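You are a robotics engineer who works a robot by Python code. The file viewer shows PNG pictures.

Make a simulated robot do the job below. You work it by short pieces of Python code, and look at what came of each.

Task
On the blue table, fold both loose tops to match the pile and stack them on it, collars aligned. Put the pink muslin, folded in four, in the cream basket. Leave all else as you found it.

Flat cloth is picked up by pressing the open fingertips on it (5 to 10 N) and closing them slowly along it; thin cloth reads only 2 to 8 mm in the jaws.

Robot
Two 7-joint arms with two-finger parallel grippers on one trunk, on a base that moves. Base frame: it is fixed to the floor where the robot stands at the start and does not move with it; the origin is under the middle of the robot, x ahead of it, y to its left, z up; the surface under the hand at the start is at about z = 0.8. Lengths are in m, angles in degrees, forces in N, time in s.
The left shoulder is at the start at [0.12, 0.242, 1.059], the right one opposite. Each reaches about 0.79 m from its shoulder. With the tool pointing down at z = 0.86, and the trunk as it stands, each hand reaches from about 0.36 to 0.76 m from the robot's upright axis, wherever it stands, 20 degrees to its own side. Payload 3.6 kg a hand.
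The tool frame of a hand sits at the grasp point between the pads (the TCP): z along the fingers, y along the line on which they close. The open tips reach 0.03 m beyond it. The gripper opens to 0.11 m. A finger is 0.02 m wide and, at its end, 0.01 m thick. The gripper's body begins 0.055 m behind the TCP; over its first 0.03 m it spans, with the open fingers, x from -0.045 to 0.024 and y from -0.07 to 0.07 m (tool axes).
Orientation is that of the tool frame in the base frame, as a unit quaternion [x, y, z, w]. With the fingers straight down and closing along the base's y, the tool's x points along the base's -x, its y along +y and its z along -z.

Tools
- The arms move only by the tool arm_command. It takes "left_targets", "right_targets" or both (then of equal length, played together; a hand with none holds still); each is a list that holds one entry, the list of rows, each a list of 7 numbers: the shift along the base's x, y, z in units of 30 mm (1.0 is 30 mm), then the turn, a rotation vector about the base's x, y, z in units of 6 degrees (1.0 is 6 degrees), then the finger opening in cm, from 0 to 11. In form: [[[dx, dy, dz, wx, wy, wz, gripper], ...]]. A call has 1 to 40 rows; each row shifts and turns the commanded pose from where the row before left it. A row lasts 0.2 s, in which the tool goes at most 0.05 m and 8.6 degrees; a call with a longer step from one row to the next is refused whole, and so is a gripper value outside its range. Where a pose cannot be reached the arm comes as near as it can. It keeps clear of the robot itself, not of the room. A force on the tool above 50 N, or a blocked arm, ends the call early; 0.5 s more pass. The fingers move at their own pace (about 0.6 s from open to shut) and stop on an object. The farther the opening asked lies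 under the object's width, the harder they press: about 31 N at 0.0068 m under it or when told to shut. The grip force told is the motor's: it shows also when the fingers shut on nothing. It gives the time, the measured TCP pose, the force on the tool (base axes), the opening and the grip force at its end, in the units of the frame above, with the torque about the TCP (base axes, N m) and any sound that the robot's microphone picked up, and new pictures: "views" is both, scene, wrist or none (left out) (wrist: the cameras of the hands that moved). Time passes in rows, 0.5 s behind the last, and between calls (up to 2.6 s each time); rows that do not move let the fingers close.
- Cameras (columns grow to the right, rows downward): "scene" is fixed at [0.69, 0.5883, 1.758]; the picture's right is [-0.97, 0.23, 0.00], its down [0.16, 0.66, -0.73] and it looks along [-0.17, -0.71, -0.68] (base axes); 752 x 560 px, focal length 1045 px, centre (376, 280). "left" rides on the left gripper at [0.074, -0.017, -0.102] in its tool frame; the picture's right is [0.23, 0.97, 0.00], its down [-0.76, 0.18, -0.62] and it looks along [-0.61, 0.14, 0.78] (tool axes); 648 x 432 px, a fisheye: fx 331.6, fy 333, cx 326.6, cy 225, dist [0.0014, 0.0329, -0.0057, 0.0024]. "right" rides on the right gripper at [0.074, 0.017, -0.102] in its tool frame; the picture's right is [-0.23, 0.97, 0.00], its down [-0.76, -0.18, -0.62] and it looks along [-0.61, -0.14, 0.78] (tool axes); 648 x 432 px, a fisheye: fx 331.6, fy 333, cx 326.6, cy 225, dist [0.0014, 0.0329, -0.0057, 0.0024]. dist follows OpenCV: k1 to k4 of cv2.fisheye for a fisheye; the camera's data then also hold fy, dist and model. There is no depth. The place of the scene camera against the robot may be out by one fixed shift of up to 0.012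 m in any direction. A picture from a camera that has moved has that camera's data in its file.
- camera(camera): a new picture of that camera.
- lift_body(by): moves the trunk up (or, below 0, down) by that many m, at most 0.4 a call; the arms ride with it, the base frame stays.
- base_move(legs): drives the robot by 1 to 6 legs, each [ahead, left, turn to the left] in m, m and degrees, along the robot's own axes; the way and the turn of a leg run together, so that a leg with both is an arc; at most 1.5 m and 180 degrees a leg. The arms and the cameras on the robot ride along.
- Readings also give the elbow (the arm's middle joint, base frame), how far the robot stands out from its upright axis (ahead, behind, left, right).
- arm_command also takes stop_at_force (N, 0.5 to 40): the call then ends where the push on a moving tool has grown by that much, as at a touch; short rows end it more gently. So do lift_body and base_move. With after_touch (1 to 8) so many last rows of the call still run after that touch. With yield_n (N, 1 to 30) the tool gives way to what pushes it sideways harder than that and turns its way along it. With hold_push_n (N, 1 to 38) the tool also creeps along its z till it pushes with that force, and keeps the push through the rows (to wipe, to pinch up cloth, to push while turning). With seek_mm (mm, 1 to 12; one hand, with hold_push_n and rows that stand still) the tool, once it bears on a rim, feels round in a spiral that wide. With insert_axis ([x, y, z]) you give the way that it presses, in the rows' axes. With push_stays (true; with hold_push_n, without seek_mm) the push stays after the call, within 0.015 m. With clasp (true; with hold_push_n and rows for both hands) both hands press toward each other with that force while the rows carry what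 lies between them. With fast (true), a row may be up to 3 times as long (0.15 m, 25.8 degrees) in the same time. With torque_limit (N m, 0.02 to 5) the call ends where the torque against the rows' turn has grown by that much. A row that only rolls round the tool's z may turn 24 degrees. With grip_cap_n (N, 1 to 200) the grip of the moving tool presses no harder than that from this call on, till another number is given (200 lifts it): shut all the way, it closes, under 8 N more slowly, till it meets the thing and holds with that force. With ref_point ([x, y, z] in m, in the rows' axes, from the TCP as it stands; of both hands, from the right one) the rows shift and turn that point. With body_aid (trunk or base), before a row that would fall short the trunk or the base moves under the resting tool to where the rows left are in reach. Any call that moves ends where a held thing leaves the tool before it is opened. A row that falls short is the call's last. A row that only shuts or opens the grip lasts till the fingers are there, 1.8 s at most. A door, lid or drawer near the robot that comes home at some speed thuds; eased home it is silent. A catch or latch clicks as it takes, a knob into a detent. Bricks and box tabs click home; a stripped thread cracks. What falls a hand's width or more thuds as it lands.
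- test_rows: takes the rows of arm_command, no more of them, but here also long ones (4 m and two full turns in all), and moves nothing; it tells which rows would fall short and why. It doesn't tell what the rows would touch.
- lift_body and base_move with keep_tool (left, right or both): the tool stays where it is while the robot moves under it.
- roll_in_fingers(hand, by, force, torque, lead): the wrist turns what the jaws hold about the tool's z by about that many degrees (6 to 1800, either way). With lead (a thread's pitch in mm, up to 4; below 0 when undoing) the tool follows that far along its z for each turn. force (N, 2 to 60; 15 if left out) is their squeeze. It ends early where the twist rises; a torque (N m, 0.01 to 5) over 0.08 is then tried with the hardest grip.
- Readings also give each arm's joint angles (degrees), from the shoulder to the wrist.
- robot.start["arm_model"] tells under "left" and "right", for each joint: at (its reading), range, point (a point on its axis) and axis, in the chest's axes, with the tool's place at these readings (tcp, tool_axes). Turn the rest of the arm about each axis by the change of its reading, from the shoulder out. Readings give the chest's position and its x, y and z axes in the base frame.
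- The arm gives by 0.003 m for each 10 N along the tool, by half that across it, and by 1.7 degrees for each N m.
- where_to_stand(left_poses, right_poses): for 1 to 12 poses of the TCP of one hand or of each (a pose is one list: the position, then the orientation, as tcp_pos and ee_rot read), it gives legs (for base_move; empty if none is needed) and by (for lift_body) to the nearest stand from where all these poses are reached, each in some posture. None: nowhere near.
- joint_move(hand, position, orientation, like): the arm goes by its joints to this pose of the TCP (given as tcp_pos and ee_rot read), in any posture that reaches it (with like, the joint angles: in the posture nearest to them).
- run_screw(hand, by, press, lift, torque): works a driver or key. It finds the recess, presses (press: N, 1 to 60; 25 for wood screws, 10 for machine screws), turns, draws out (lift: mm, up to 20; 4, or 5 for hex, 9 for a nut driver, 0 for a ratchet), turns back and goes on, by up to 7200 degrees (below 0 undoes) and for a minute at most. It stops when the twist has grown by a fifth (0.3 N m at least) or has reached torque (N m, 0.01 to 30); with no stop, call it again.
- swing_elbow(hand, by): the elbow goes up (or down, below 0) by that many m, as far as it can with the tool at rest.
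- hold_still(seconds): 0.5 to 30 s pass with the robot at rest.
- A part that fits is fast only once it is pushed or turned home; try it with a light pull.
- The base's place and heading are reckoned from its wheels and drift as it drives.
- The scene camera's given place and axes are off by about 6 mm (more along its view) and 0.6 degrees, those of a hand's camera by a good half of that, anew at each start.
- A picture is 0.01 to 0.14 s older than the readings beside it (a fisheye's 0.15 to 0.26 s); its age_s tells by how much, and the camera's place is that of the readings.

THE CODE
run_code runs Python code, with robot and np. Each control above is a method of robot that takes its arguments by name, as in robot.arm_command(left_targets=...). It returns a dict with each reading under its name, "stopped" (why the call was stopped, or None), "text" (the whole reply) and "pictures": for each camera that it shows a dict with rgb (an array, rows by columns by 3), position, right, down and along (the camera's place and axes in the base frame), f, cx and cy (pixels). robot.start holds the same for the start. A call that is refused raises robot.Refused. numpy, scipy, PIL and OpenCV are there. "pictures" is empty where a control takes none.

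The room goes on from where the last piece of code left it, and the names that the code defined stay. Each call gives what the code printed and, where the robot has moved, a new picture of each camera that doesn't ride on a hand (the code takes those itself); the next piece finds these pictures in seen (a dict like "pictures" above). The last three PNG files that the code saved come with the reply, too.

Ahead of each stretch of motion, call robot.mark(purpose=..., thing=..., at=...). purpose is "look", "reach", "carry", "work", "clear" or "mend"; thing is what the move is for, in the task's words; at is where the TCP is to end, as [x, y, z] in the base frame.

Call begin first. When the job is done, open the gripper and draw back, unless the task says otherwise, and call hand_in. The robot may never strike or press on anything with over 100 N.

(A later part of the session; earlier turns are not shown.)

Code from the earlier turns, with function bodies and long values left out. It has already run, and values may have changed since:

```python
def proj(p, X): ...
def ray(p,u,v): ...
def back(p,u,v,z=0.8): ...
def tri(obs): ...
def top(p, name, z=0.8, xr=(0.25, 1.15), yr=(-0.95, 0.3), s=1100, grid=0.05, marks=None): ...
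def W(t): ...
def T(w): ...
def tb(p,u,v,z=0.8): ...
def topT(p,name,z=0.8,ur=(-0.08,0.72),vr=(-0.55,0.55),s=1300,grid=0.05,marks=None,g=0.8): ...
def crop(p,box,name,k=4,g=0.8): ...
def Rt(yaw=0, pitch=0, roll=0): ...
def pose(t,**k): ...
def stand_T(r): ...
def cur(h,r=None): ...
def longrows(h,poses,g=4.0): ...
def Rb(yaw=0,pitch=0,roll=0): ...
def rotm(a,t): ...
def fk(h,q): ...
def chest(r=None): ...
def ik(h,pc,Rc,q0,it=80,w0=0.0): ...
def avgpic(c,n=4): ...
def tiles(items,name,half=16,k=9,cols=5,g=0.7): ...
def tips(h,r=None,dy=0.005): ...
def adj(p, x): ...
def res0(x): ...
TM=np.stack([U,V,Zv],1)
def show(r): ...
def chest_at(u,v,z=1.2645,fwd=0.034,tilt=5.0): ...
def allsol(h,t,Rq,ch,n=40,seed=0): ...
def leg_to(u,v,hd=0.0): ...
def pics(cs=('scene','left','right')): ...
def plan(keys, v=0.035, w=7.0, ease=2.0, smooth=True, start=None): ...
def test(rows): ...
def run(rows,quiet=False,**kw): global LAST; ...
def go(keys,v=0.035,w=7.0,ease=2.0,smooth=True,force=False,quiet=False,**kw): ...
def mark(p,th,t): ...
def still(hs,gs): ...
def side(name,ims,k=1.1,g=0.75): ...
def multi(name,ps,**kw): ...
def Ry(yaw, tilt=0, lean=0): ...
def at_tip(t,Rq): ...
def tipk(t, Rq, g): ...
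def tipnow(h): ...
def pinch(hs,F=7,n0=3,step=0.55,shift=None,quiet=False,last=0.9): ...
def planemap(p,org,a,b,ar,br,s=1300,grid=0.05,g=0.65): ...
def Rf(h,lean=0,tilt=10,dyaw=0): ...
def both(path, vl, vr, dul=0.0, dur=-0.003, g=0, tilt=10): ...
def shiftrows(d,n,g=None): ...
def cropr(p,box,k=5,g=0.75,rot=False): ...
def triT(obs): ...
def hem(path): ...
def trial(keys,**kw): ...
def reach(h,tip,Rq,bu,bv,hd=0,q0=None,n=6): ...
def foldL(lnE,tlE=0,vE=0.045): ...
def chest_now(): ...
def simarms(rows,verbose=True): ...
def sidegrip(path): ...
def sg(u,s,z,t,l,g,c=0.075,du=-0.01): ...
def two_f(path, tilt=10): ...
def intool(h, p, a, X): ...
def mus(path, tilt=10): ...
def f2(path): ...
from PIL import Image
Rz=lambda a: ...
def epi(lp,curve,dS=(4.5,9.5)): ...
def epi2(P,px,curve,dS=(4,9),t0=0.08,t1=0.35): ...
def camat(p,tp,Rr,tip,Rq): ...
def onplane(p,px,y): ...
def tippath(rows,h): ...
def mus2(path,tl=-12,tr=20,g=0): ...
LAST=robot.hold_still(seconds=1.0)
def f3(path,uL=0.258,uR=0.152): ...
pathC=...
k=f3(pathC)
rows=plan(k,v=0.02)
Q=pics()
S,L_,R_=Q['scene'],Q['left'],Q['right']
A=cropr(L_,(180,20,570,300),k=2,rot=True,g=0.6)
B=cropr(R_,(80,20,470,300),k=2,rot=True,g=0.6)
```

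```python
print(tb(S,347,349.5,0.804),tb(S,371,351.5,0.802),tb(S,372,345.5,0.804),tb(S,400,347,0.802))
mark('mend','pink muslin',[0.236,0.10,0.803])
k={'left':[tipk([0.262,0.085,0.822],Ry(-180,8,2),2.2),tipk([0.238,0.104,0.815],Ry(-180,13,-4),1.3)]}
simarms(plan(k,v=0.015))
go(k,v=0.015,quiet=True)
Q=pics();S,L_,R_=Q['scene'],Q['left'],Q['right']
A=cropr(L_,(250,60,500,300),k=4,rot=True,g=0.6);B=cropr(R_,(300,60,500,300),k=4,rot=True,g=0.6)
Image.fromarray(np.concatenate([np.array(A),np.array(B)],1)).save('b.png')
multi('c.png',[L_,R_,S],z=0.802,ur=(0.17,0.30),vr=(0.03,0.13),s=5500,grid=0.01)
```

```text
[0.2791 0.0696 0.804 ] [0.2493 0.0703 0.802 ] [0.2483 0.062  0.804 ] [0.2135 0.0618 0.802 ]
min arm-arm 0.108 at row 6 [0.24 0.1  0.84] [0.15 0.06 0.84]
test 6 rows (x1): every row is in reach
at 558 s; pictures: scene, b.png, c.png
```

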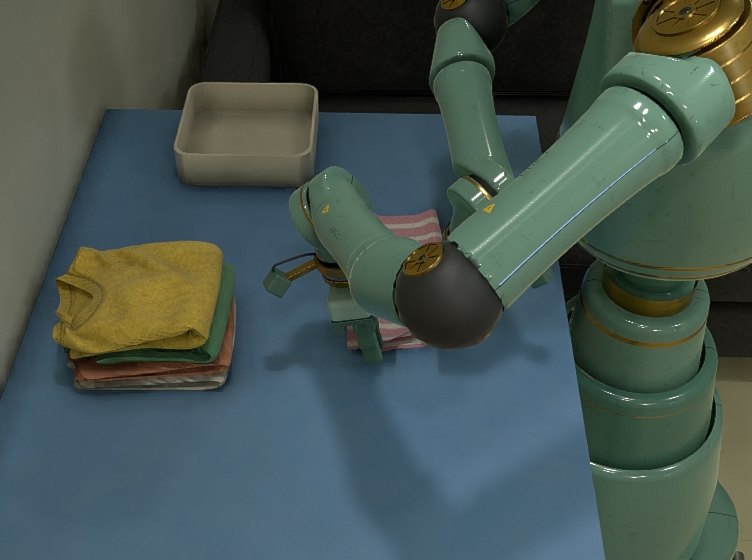

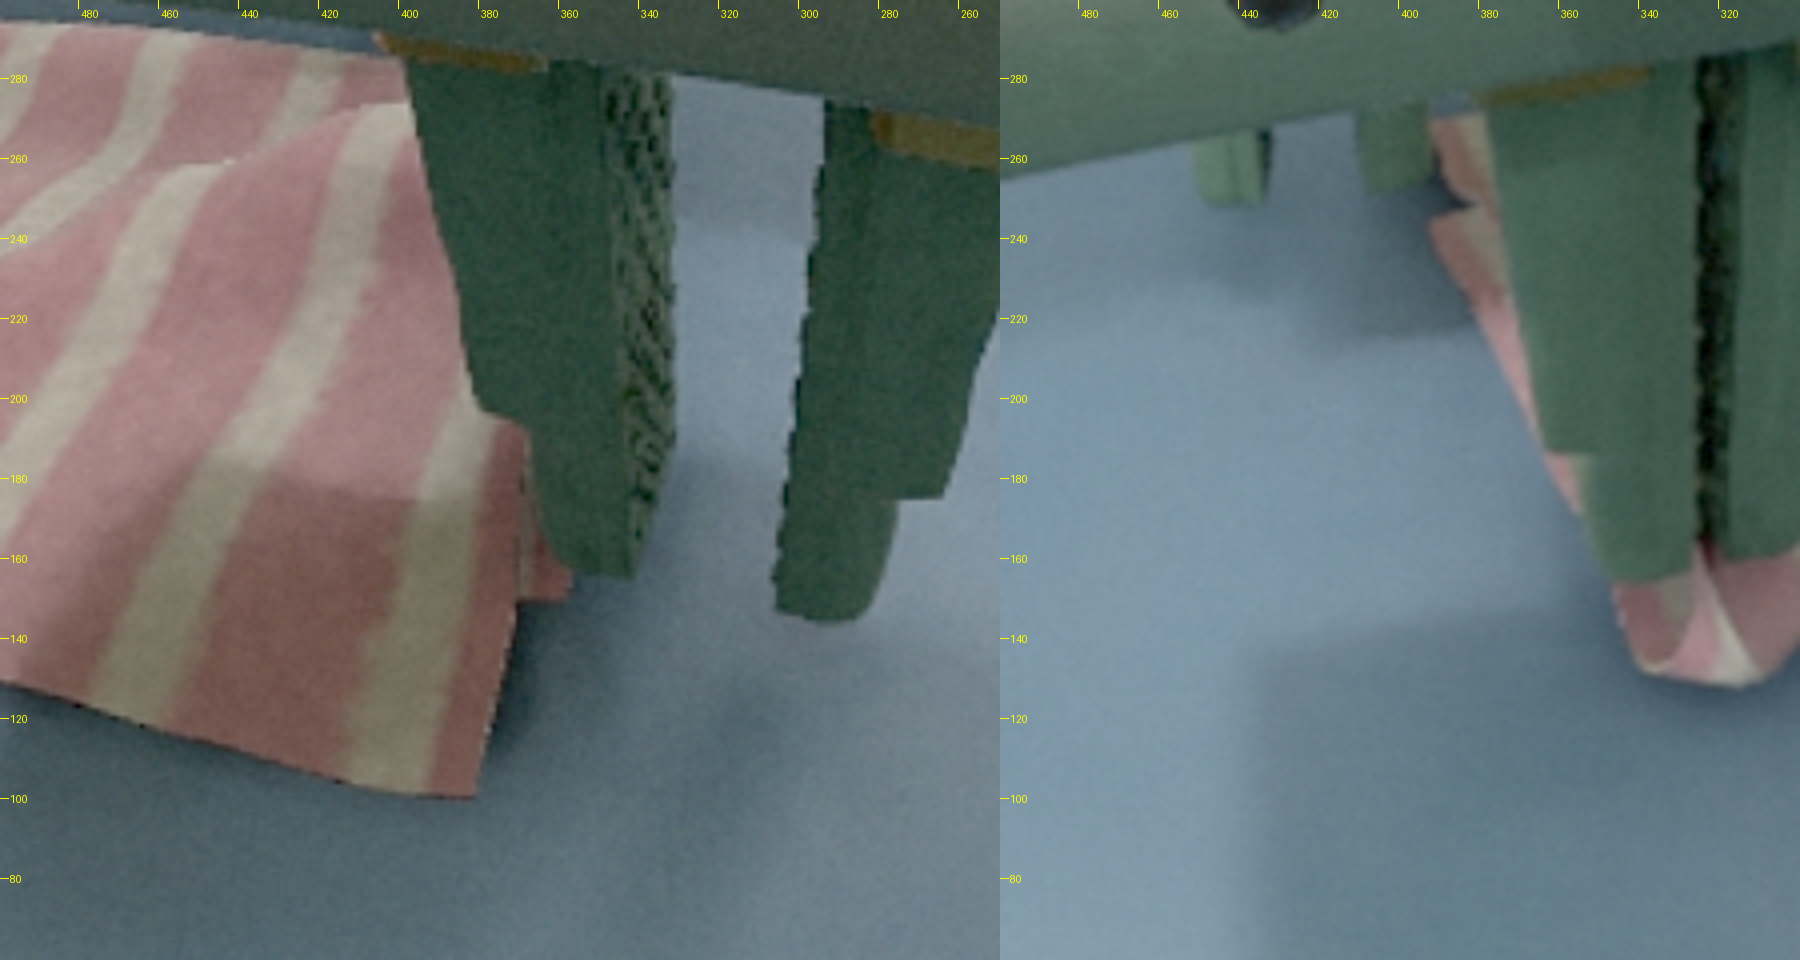

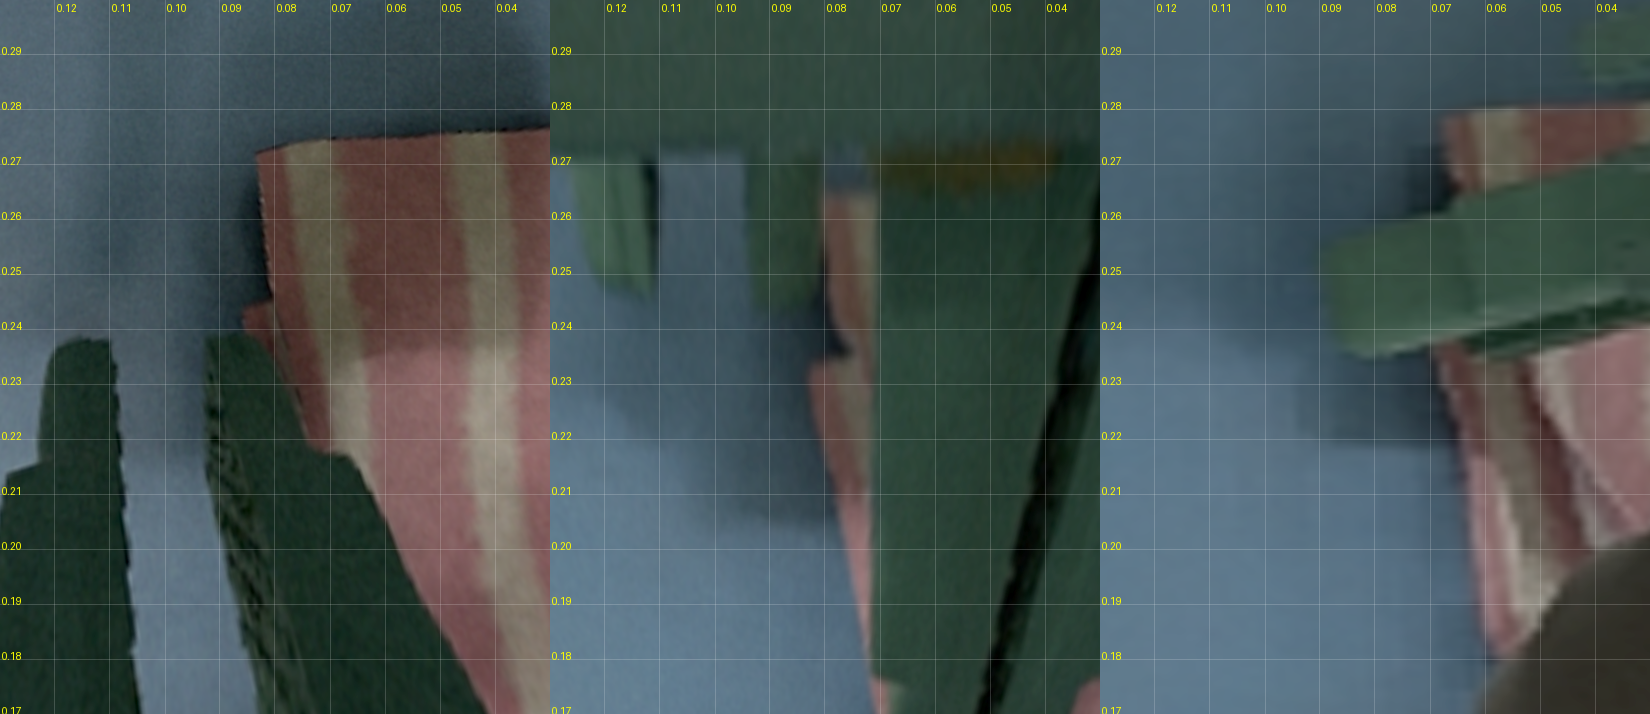

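```python
Rp=Ry(-180,17,-3)
k={'left':[tipk([0.230,0.103,0.8088],Rp,1.3),tipk([0.229,0.091,0.8082],Rp,1.3)]}
simarms(plan(k,v=0.008))
go(k,v=0.008,quiet=True);print(LAST['left_force'],tipnow('left'))
Q=pics();S,L_,R_=Q['scene'],Q['left'],Q['right']
A=cropr(L_,(250,60,500,300),k=4,rot=True,g=0.6);B=cropr(R_,(300,60,500,300),k=4,rot=True,g=0.6)
Image.fromarray(np.concatenate([np.array(A),np.array(B)],1)).save('b.png')
```

```text
min arm-arm 0.097 at row 5 [0.24 0.09 0.84] [0.15 0.06 0.85]
test 5 rows (x1): every row is in reach
[-0.6, 0.8, 0.2] [0.2294 0.0914 0.8086]
at 559 s; pictures: scene, b.png
```

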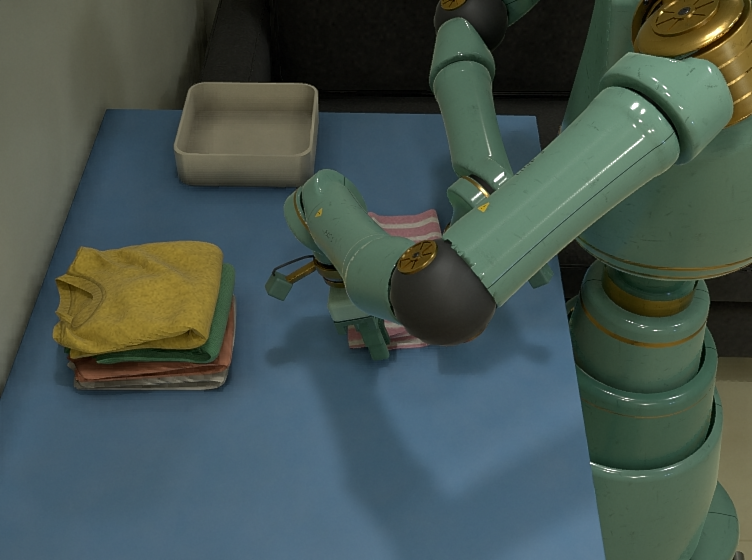

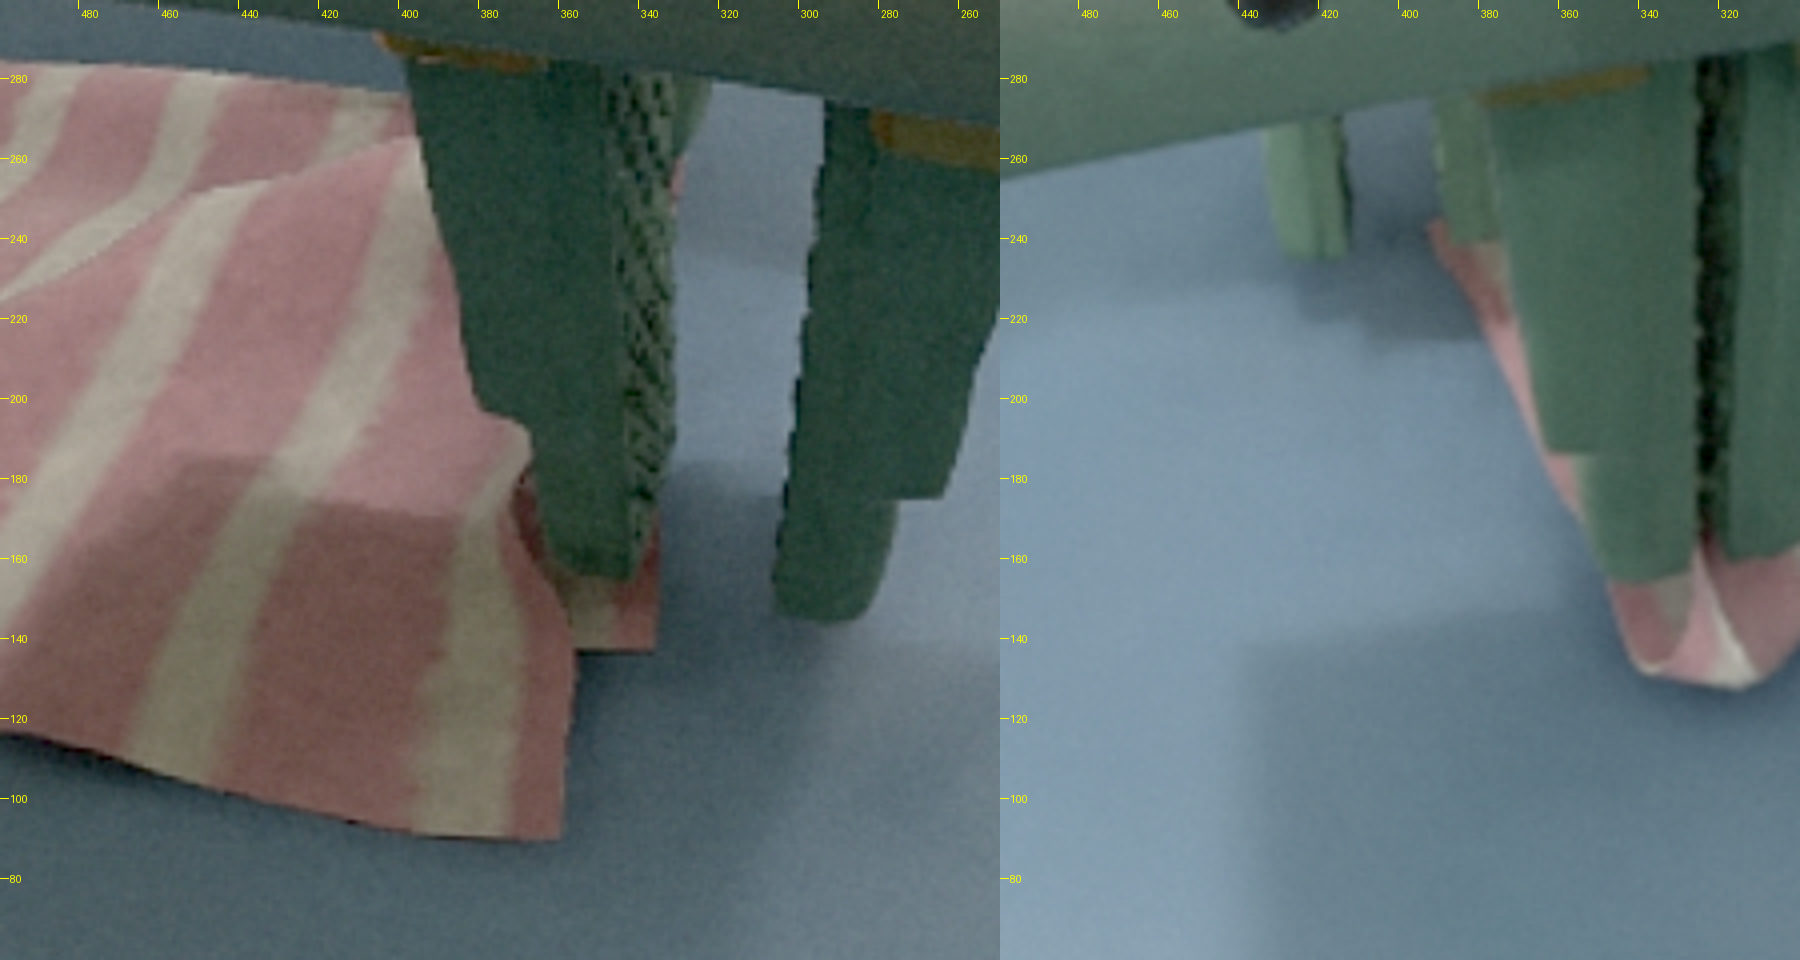

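```python
st=TM@np.array([0.026,0.001,0])/6/0.03
rows={'left':[[0,0,0,0,0,0,1.3]]*3+[[*map(float,st),0,0,0,1.3]]*6+[[0,0,0,0,0,0,1.3]]}
r=run(rows,hold_push_n=4,quiet=True);print(r['left_force'],tipnow('left'),r['right_grip_width'],r['right_force'])
Q=pics();S,L_,R_=Q['scene'],Q['left'],Q['right']
A=cropr(L_,(250,60,500,300),k=4,rot=True,g=0.6);B=cropr(R_,(300,60,500,300),k=4,rot=True,g=0.6)
Image.fromarray(np.concatenate([np.array(A),np.array(B)],1)).save('b.png')
multi('c.png',[L_,R_],z=0.803,ur=(0.12,0.32),vr=(-0.22,0.11),s=2500)
```

```text
[-4.6, 1.3, 7.7] [0.2511 0.0922 0.8034] 0.002 [2.6, -0.5, 0.8]
at 562 s; pictures: scene, b.png, c.png
```

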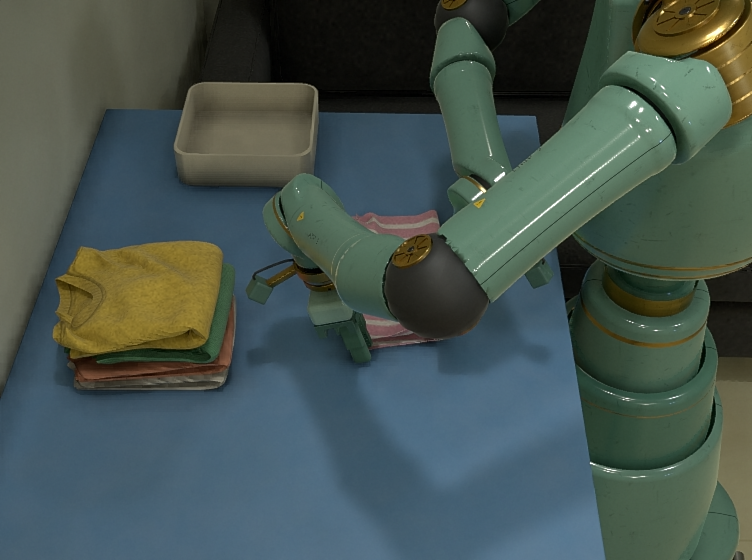

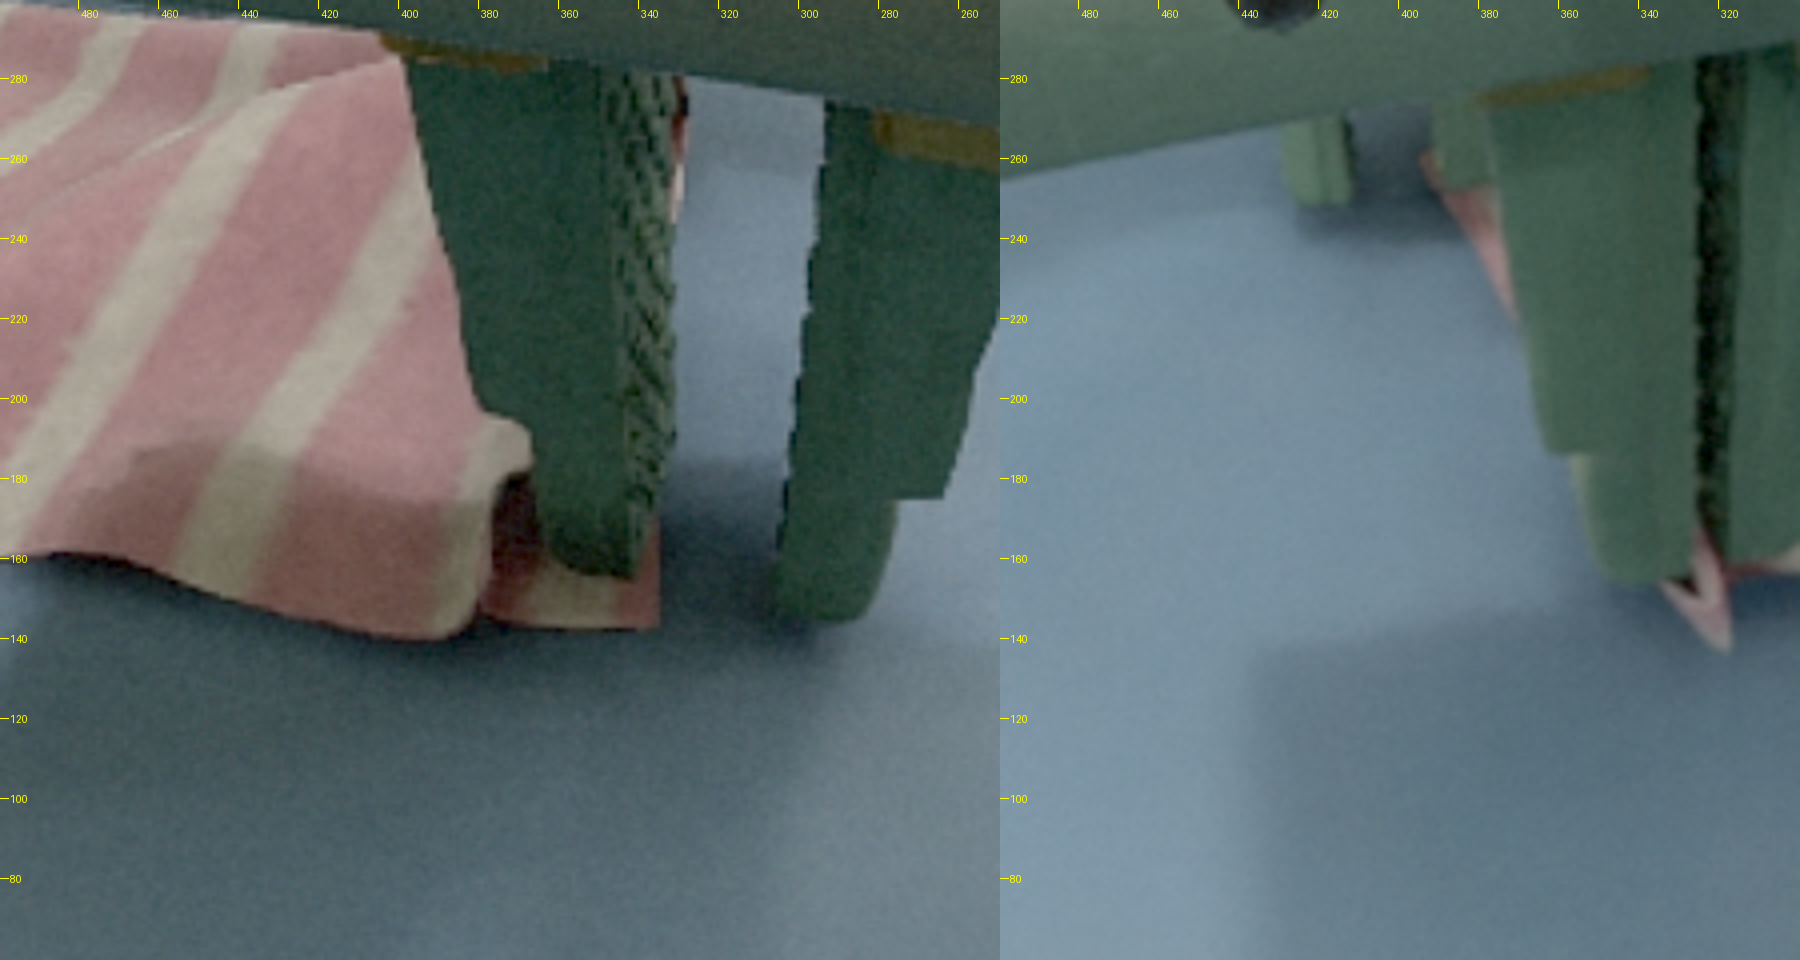

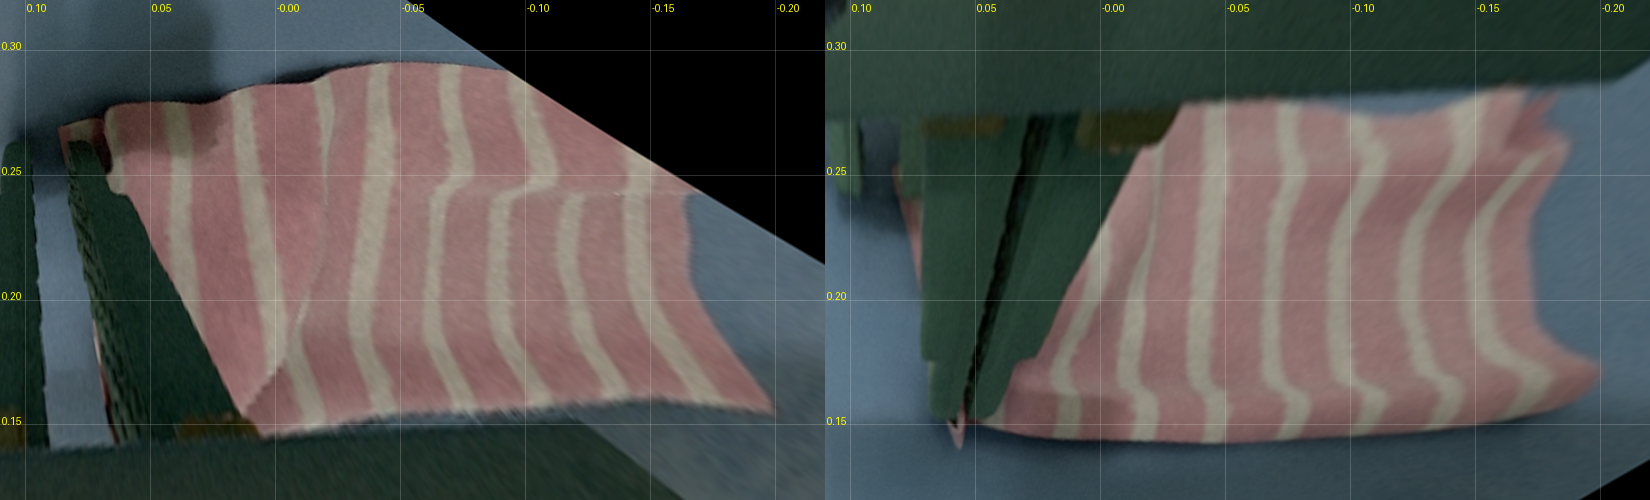

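```python
mark('reach','pink muslin',[0.255,0.07,0.803])
k={'left':[tipk([0.250,0.094,0.816],Ry(-180,15,-2),1.3),tipk([0.253,0.088,0.832],Ry(-178,9,3),2.6),tipk([0.256,0.076,0.834],Ry(-175,6,6),3.6)]}
go(k,v=0.012,quiet=True);print(LAST['right_grip_width'],LAST['right_force'])
Q=pics();S,L_,R_=Q['scene'],Q['left'],Q['right']
A=cropr(L_,(230,40,480,300),k=4,rot=True,g=0.6);B=cropr(R_,(280,40,480,300),k=4,rot=True,g=0.6)
Image.fromarray(np.concatenate([np.array(A),np.array(B)],1)).save('b.png')
cropr(S,(320,290,460,380),k=8).save('a.png')
multi('c.png',[L_,S],z=0.802,ur=(0.17,0.30),vr=(0.0,0.12),s=5500,grid=0.01)
```

```text
test 6 rows (x1): every row is in reach
0.002 [0.2, -0.2, 0.7]
at 564 s; pictures: scene, b.png, a.png, c.png
```

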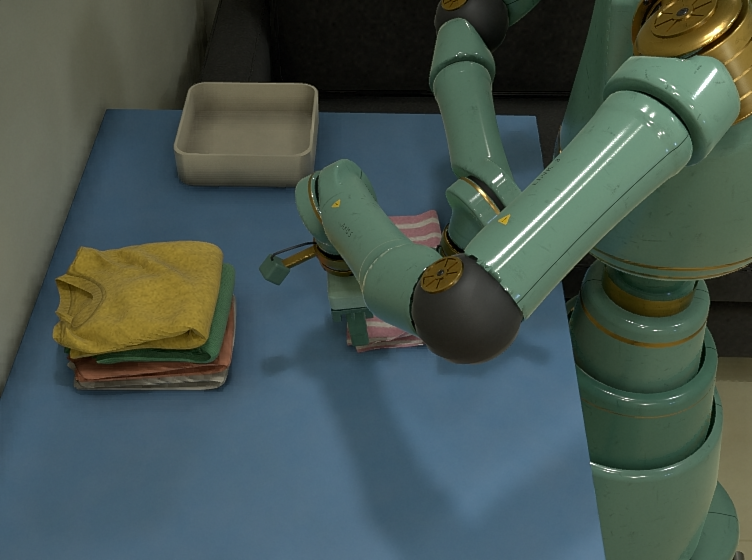

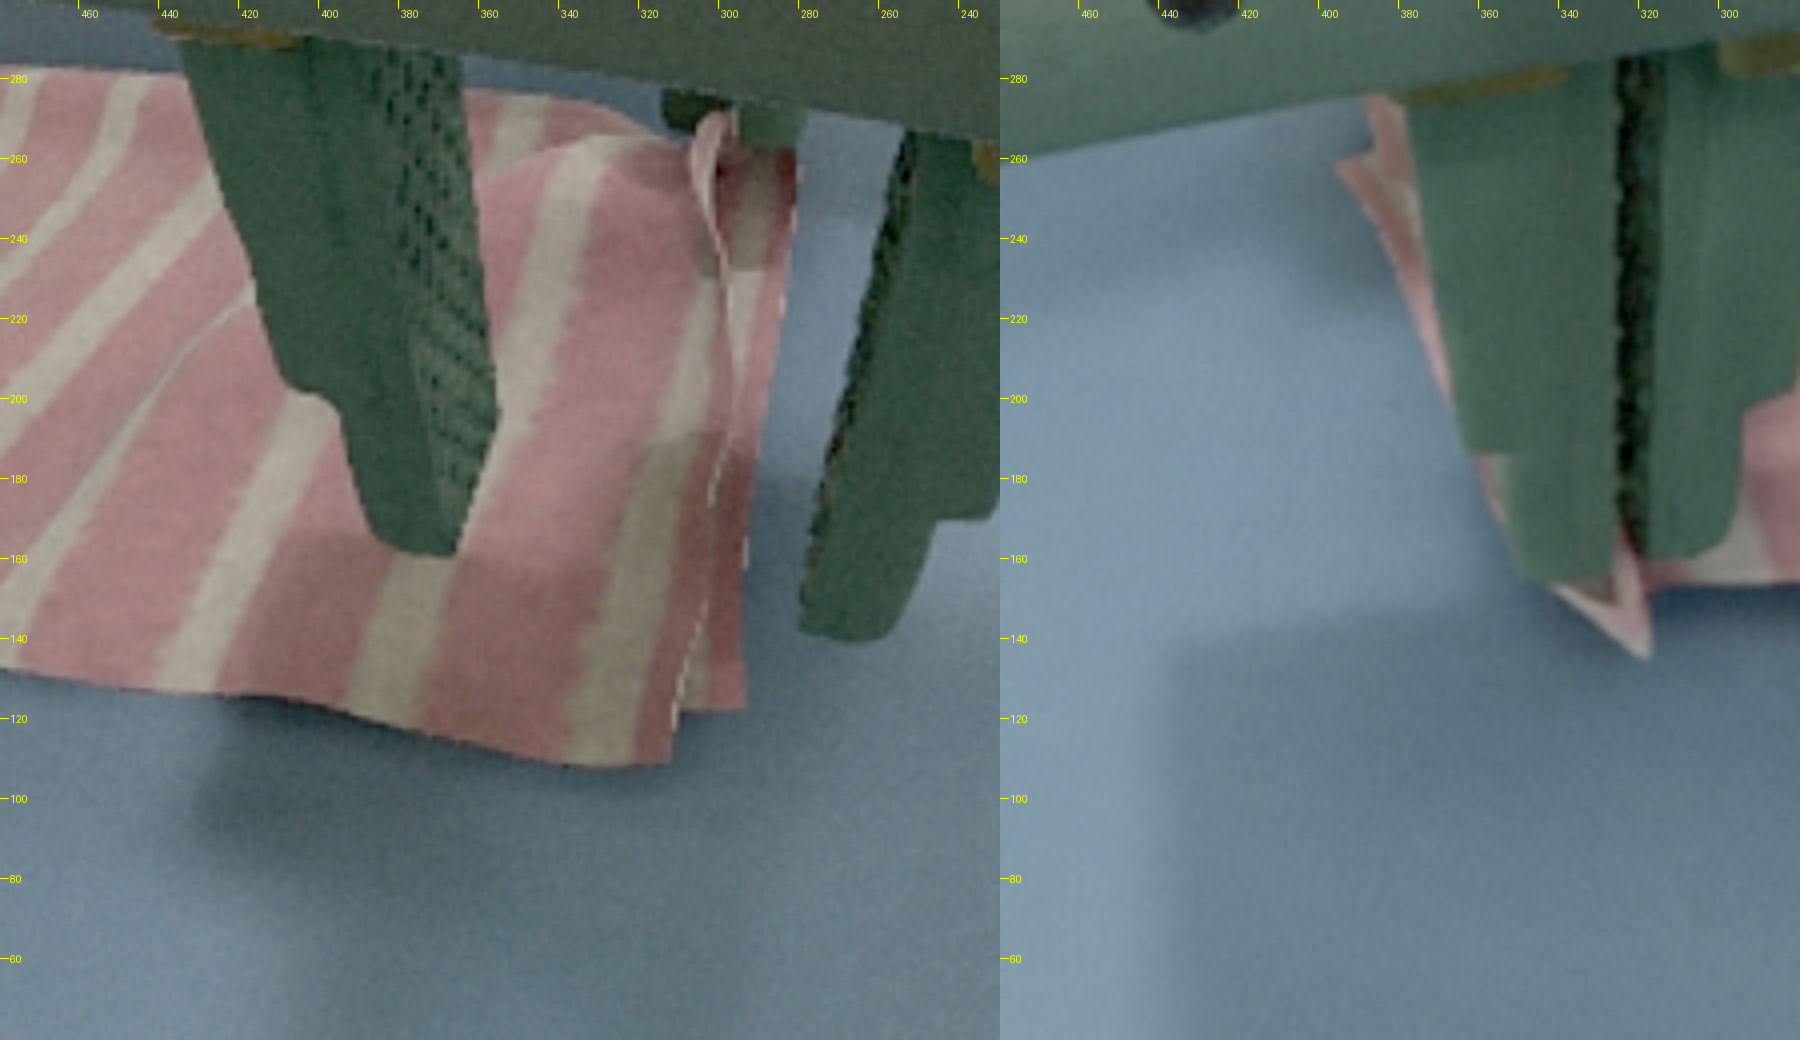

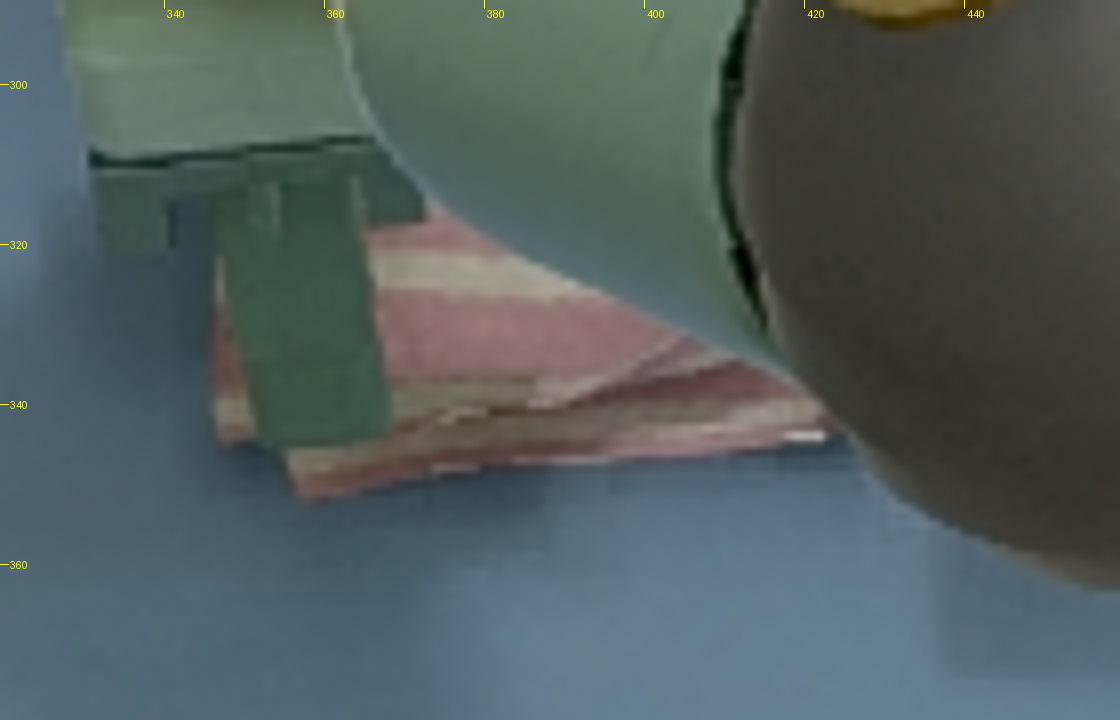

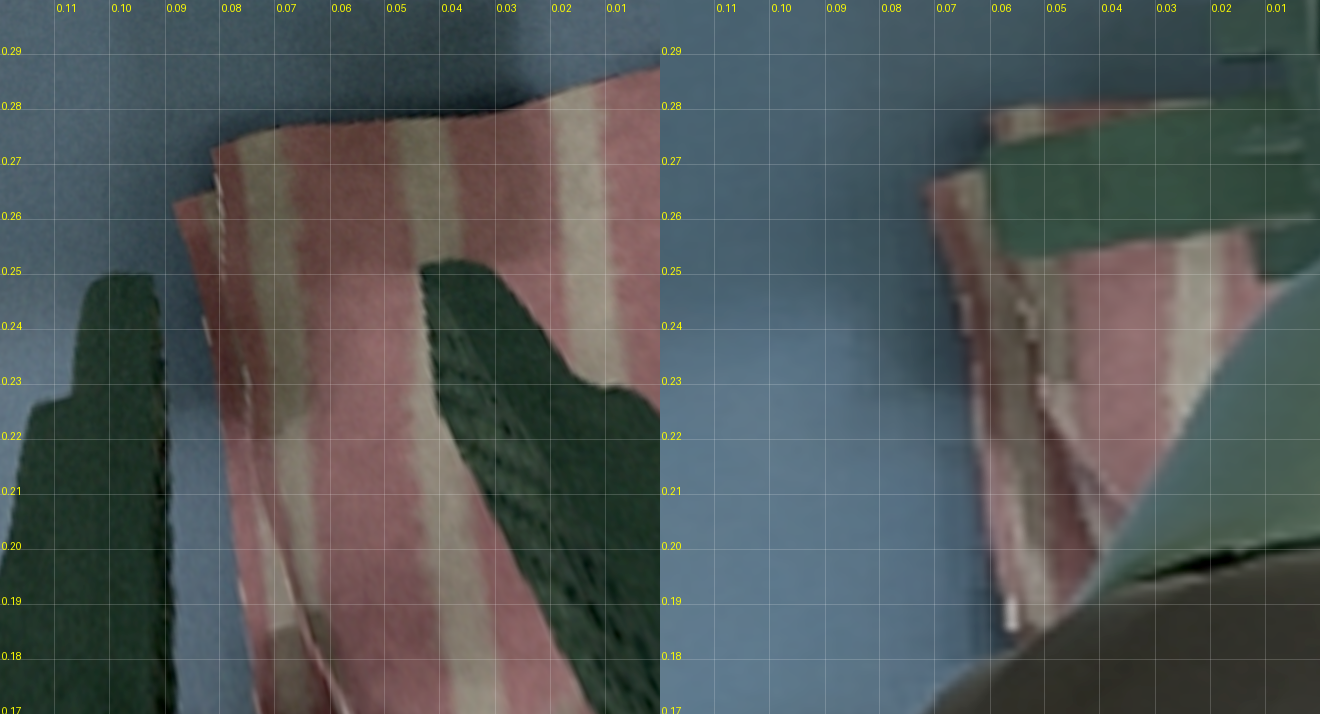

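```python
k={'left':[tipk([0.250,0.0695,0.8095],Ry(-171,6,6),3.6)],'right':[tipk([0.154,0.057,0.823],Ry(0,11,-2),0)]}
go(k,v=0.012,quiet=True)
Q=pics(('left',));L_=Q['left']
A=cropr(L_,(230,60,480,300),k=4,rot=True,g=0.6)
multi('c.png',[L_],z=0.802,ur=(0.19,0.30),vr=(0.02,0.12),s=6500,grid=0.01)
A.save('b.png')
```

```text
test 5 rows (x1): every row is in reach
at 565 s; pictures: scene, c.png, b.png
```

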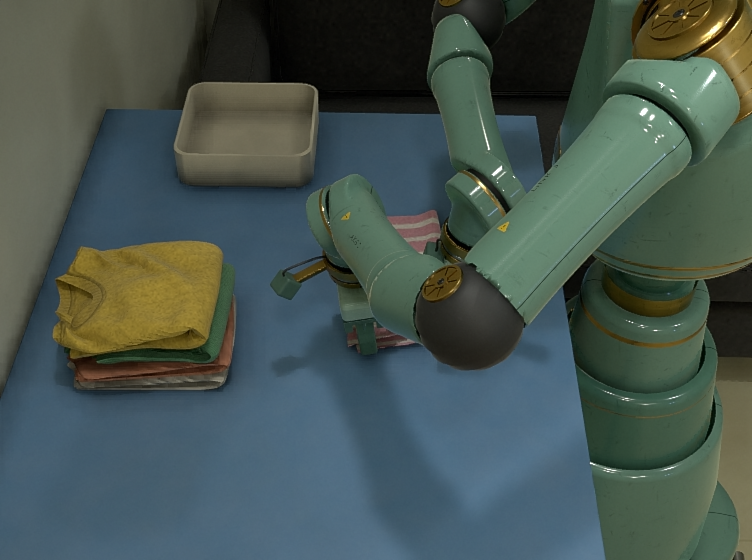

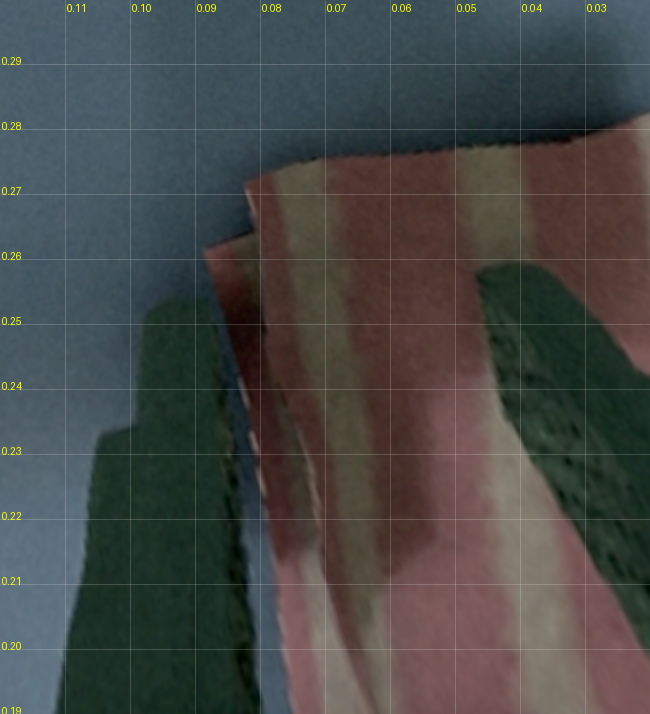

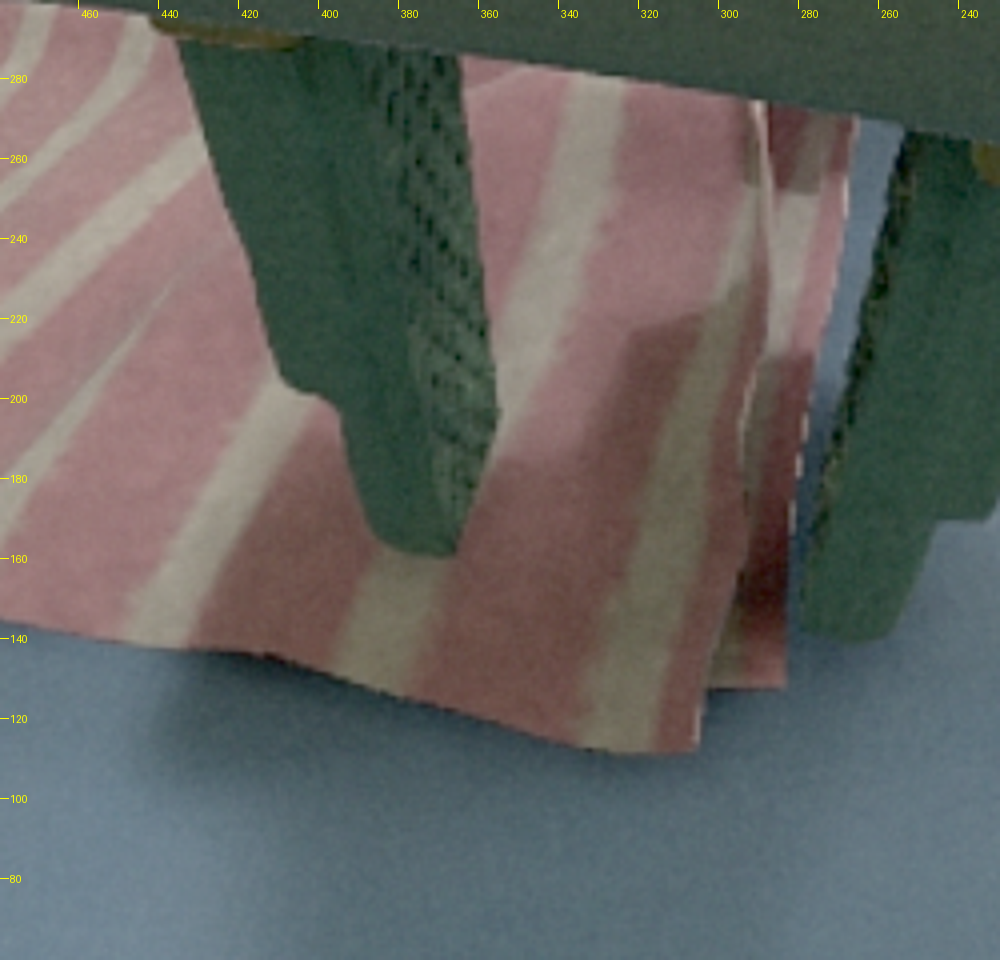

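```python
r=pinch(['left'],F=7,quiet=True)
Q=pics();S,L_,R_=Q['scene'],Q['left'],Q['right']
A=cropr(L_,(230,60,480,300),k=4,rot=True,g=0.6);B=cropr(R_,(280,60,480,300),k=4,rot=True,g=0.6)
Image.fromarray(np.concatenate([np.array(A),np.array(B)],1)).save('b.png')
cropr(S,(320,290,460,380),k=8).save('a.png')
```

```text
{'left': (0.0017, 13.8, array([0.2494, 0.0679, 0.8011]))}
at 573 s; pictures: scene, b.png, a.png
```

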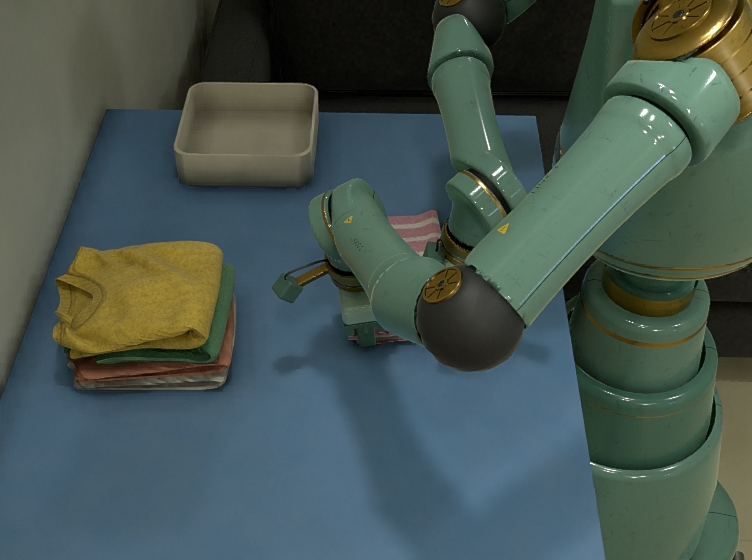

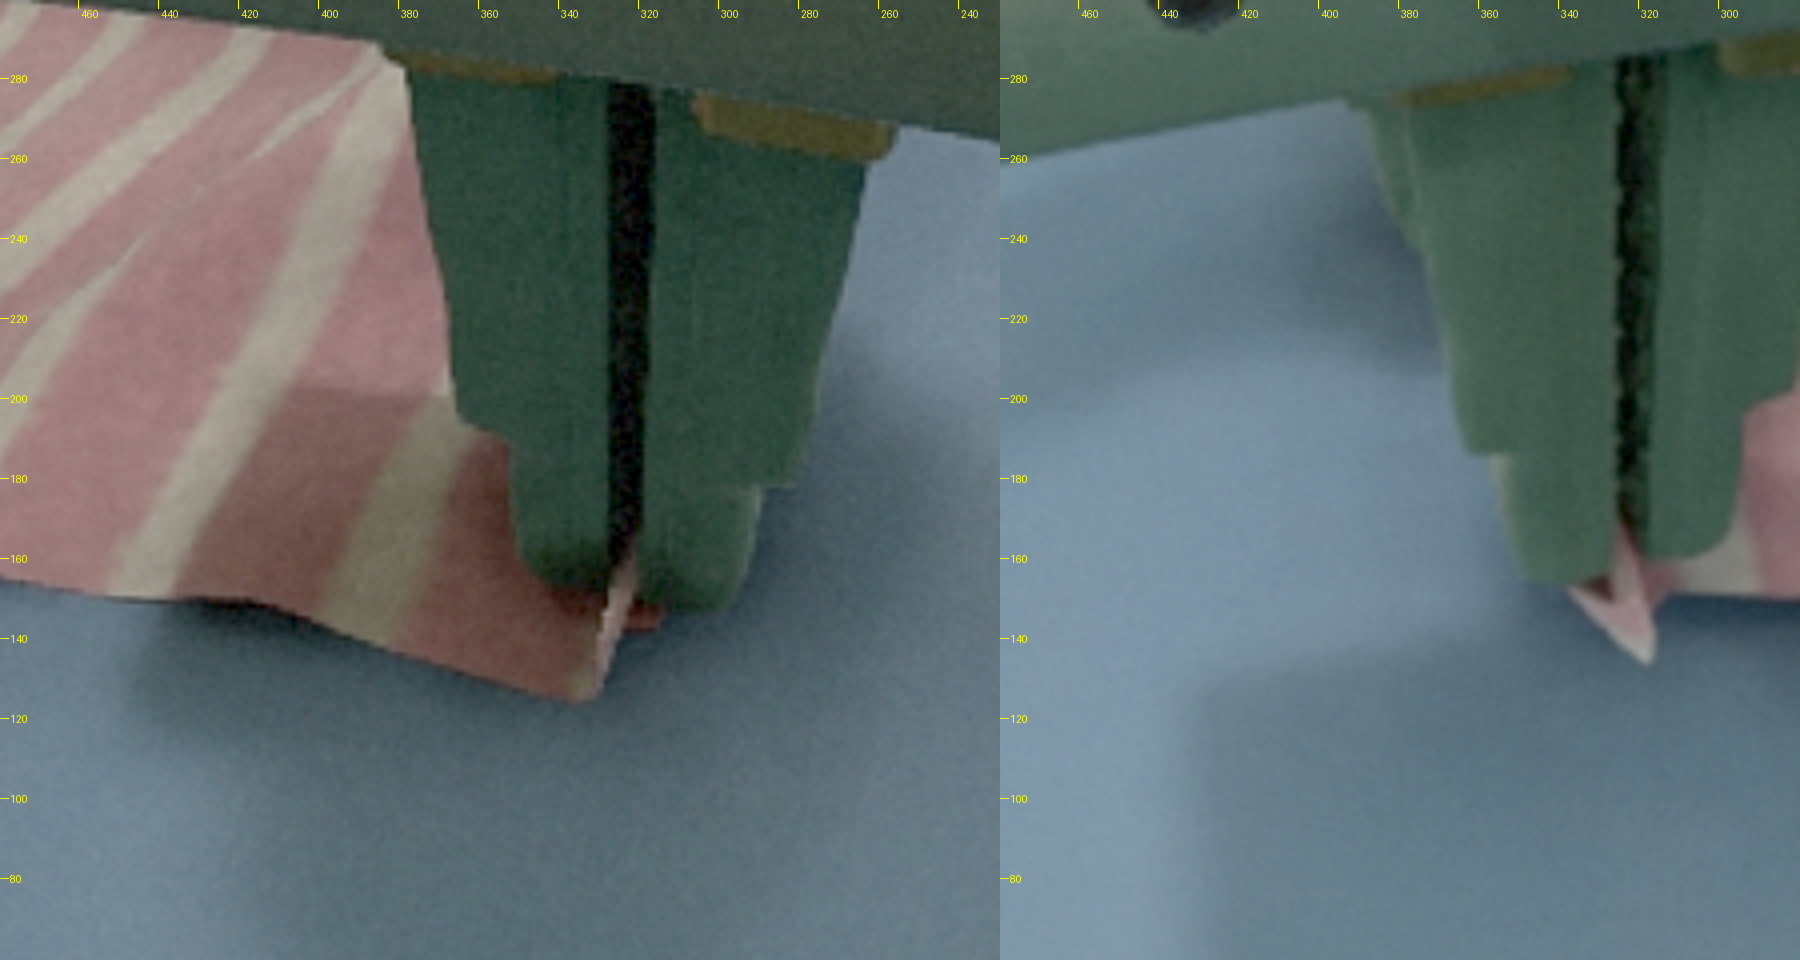

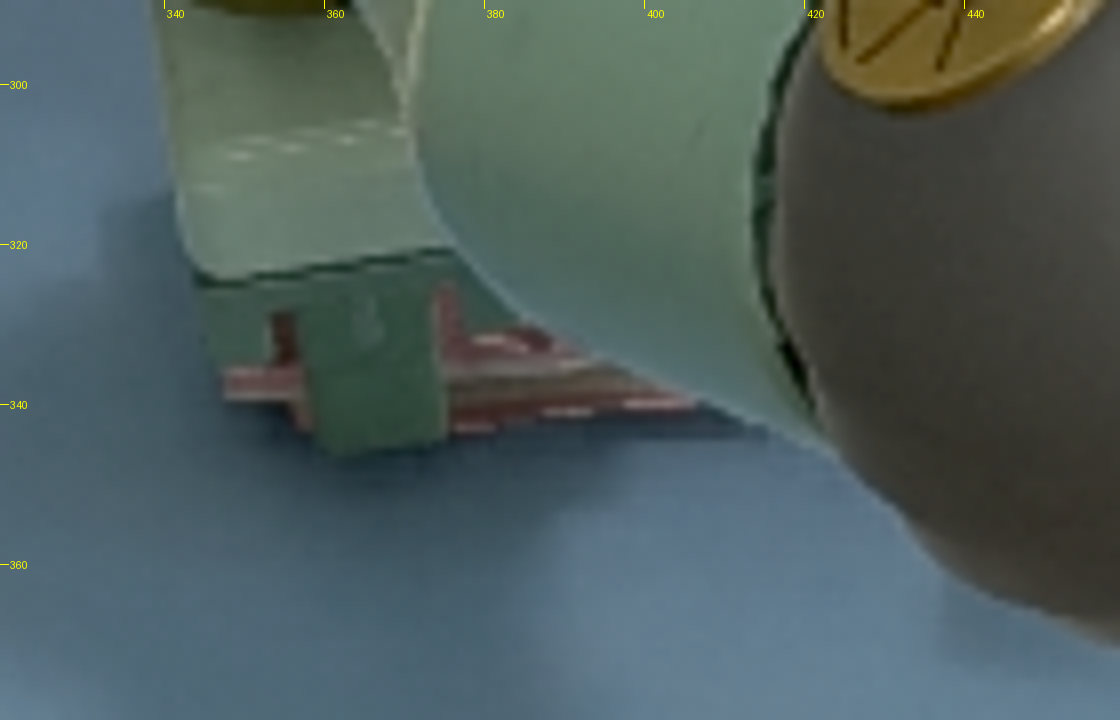

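```python
mark('mend','pink muslin',[0.24,0.065,0.803])
run({'left':[[0,0,0.1,0,0,0,1.3],[0,0,0.1,0,0,0,2.2]]},quiet=True)
k={'left':[tipk([0.250,0.075,0.822],Ry(-171,8,7),3.2),tipk([0.25,0.078,0.84],Ry(-171,10,8),3.6)],'right':[tipk([0.155,0.057,0.836],Ry(0,12,-2),0),tipk([0.158,0.057,0.853],Ry(0,14,-2),0)]}
simarms(plan(k,v=0.012))
go(k,v=0.012,quiet=True);print(LAST['right_grip_width'])
Q=pics();S,L_,R_=Q['scene'],Q['left'],Q['right']
A=cropr(L_,(230,60,480,300),k=4,rot=True,g=0.6);B=cropr(R_,(260,40,460,280),k=4,rot=True,g=0.6)
Image.fromarray(np.concatenate([np.array(A),np.array(B)],1)).save('b.png')
cropr(S,(320,290,460,380),k=8).save('a.png')
multi('c.png',[L_,R_,S],z=0.802,ur=(0.15,0.30),vr=(0.0,0.11),s=5000,grid=0.01)
```

```text
min arm-arm 0.106 at row 1 [0.25 0.07 0.84] [0.15 0.06 0.85]
test 6 rows (x1): every row is in reach
0.002
at 575 s; pictures: scene, b.png, a.png, c.png
```

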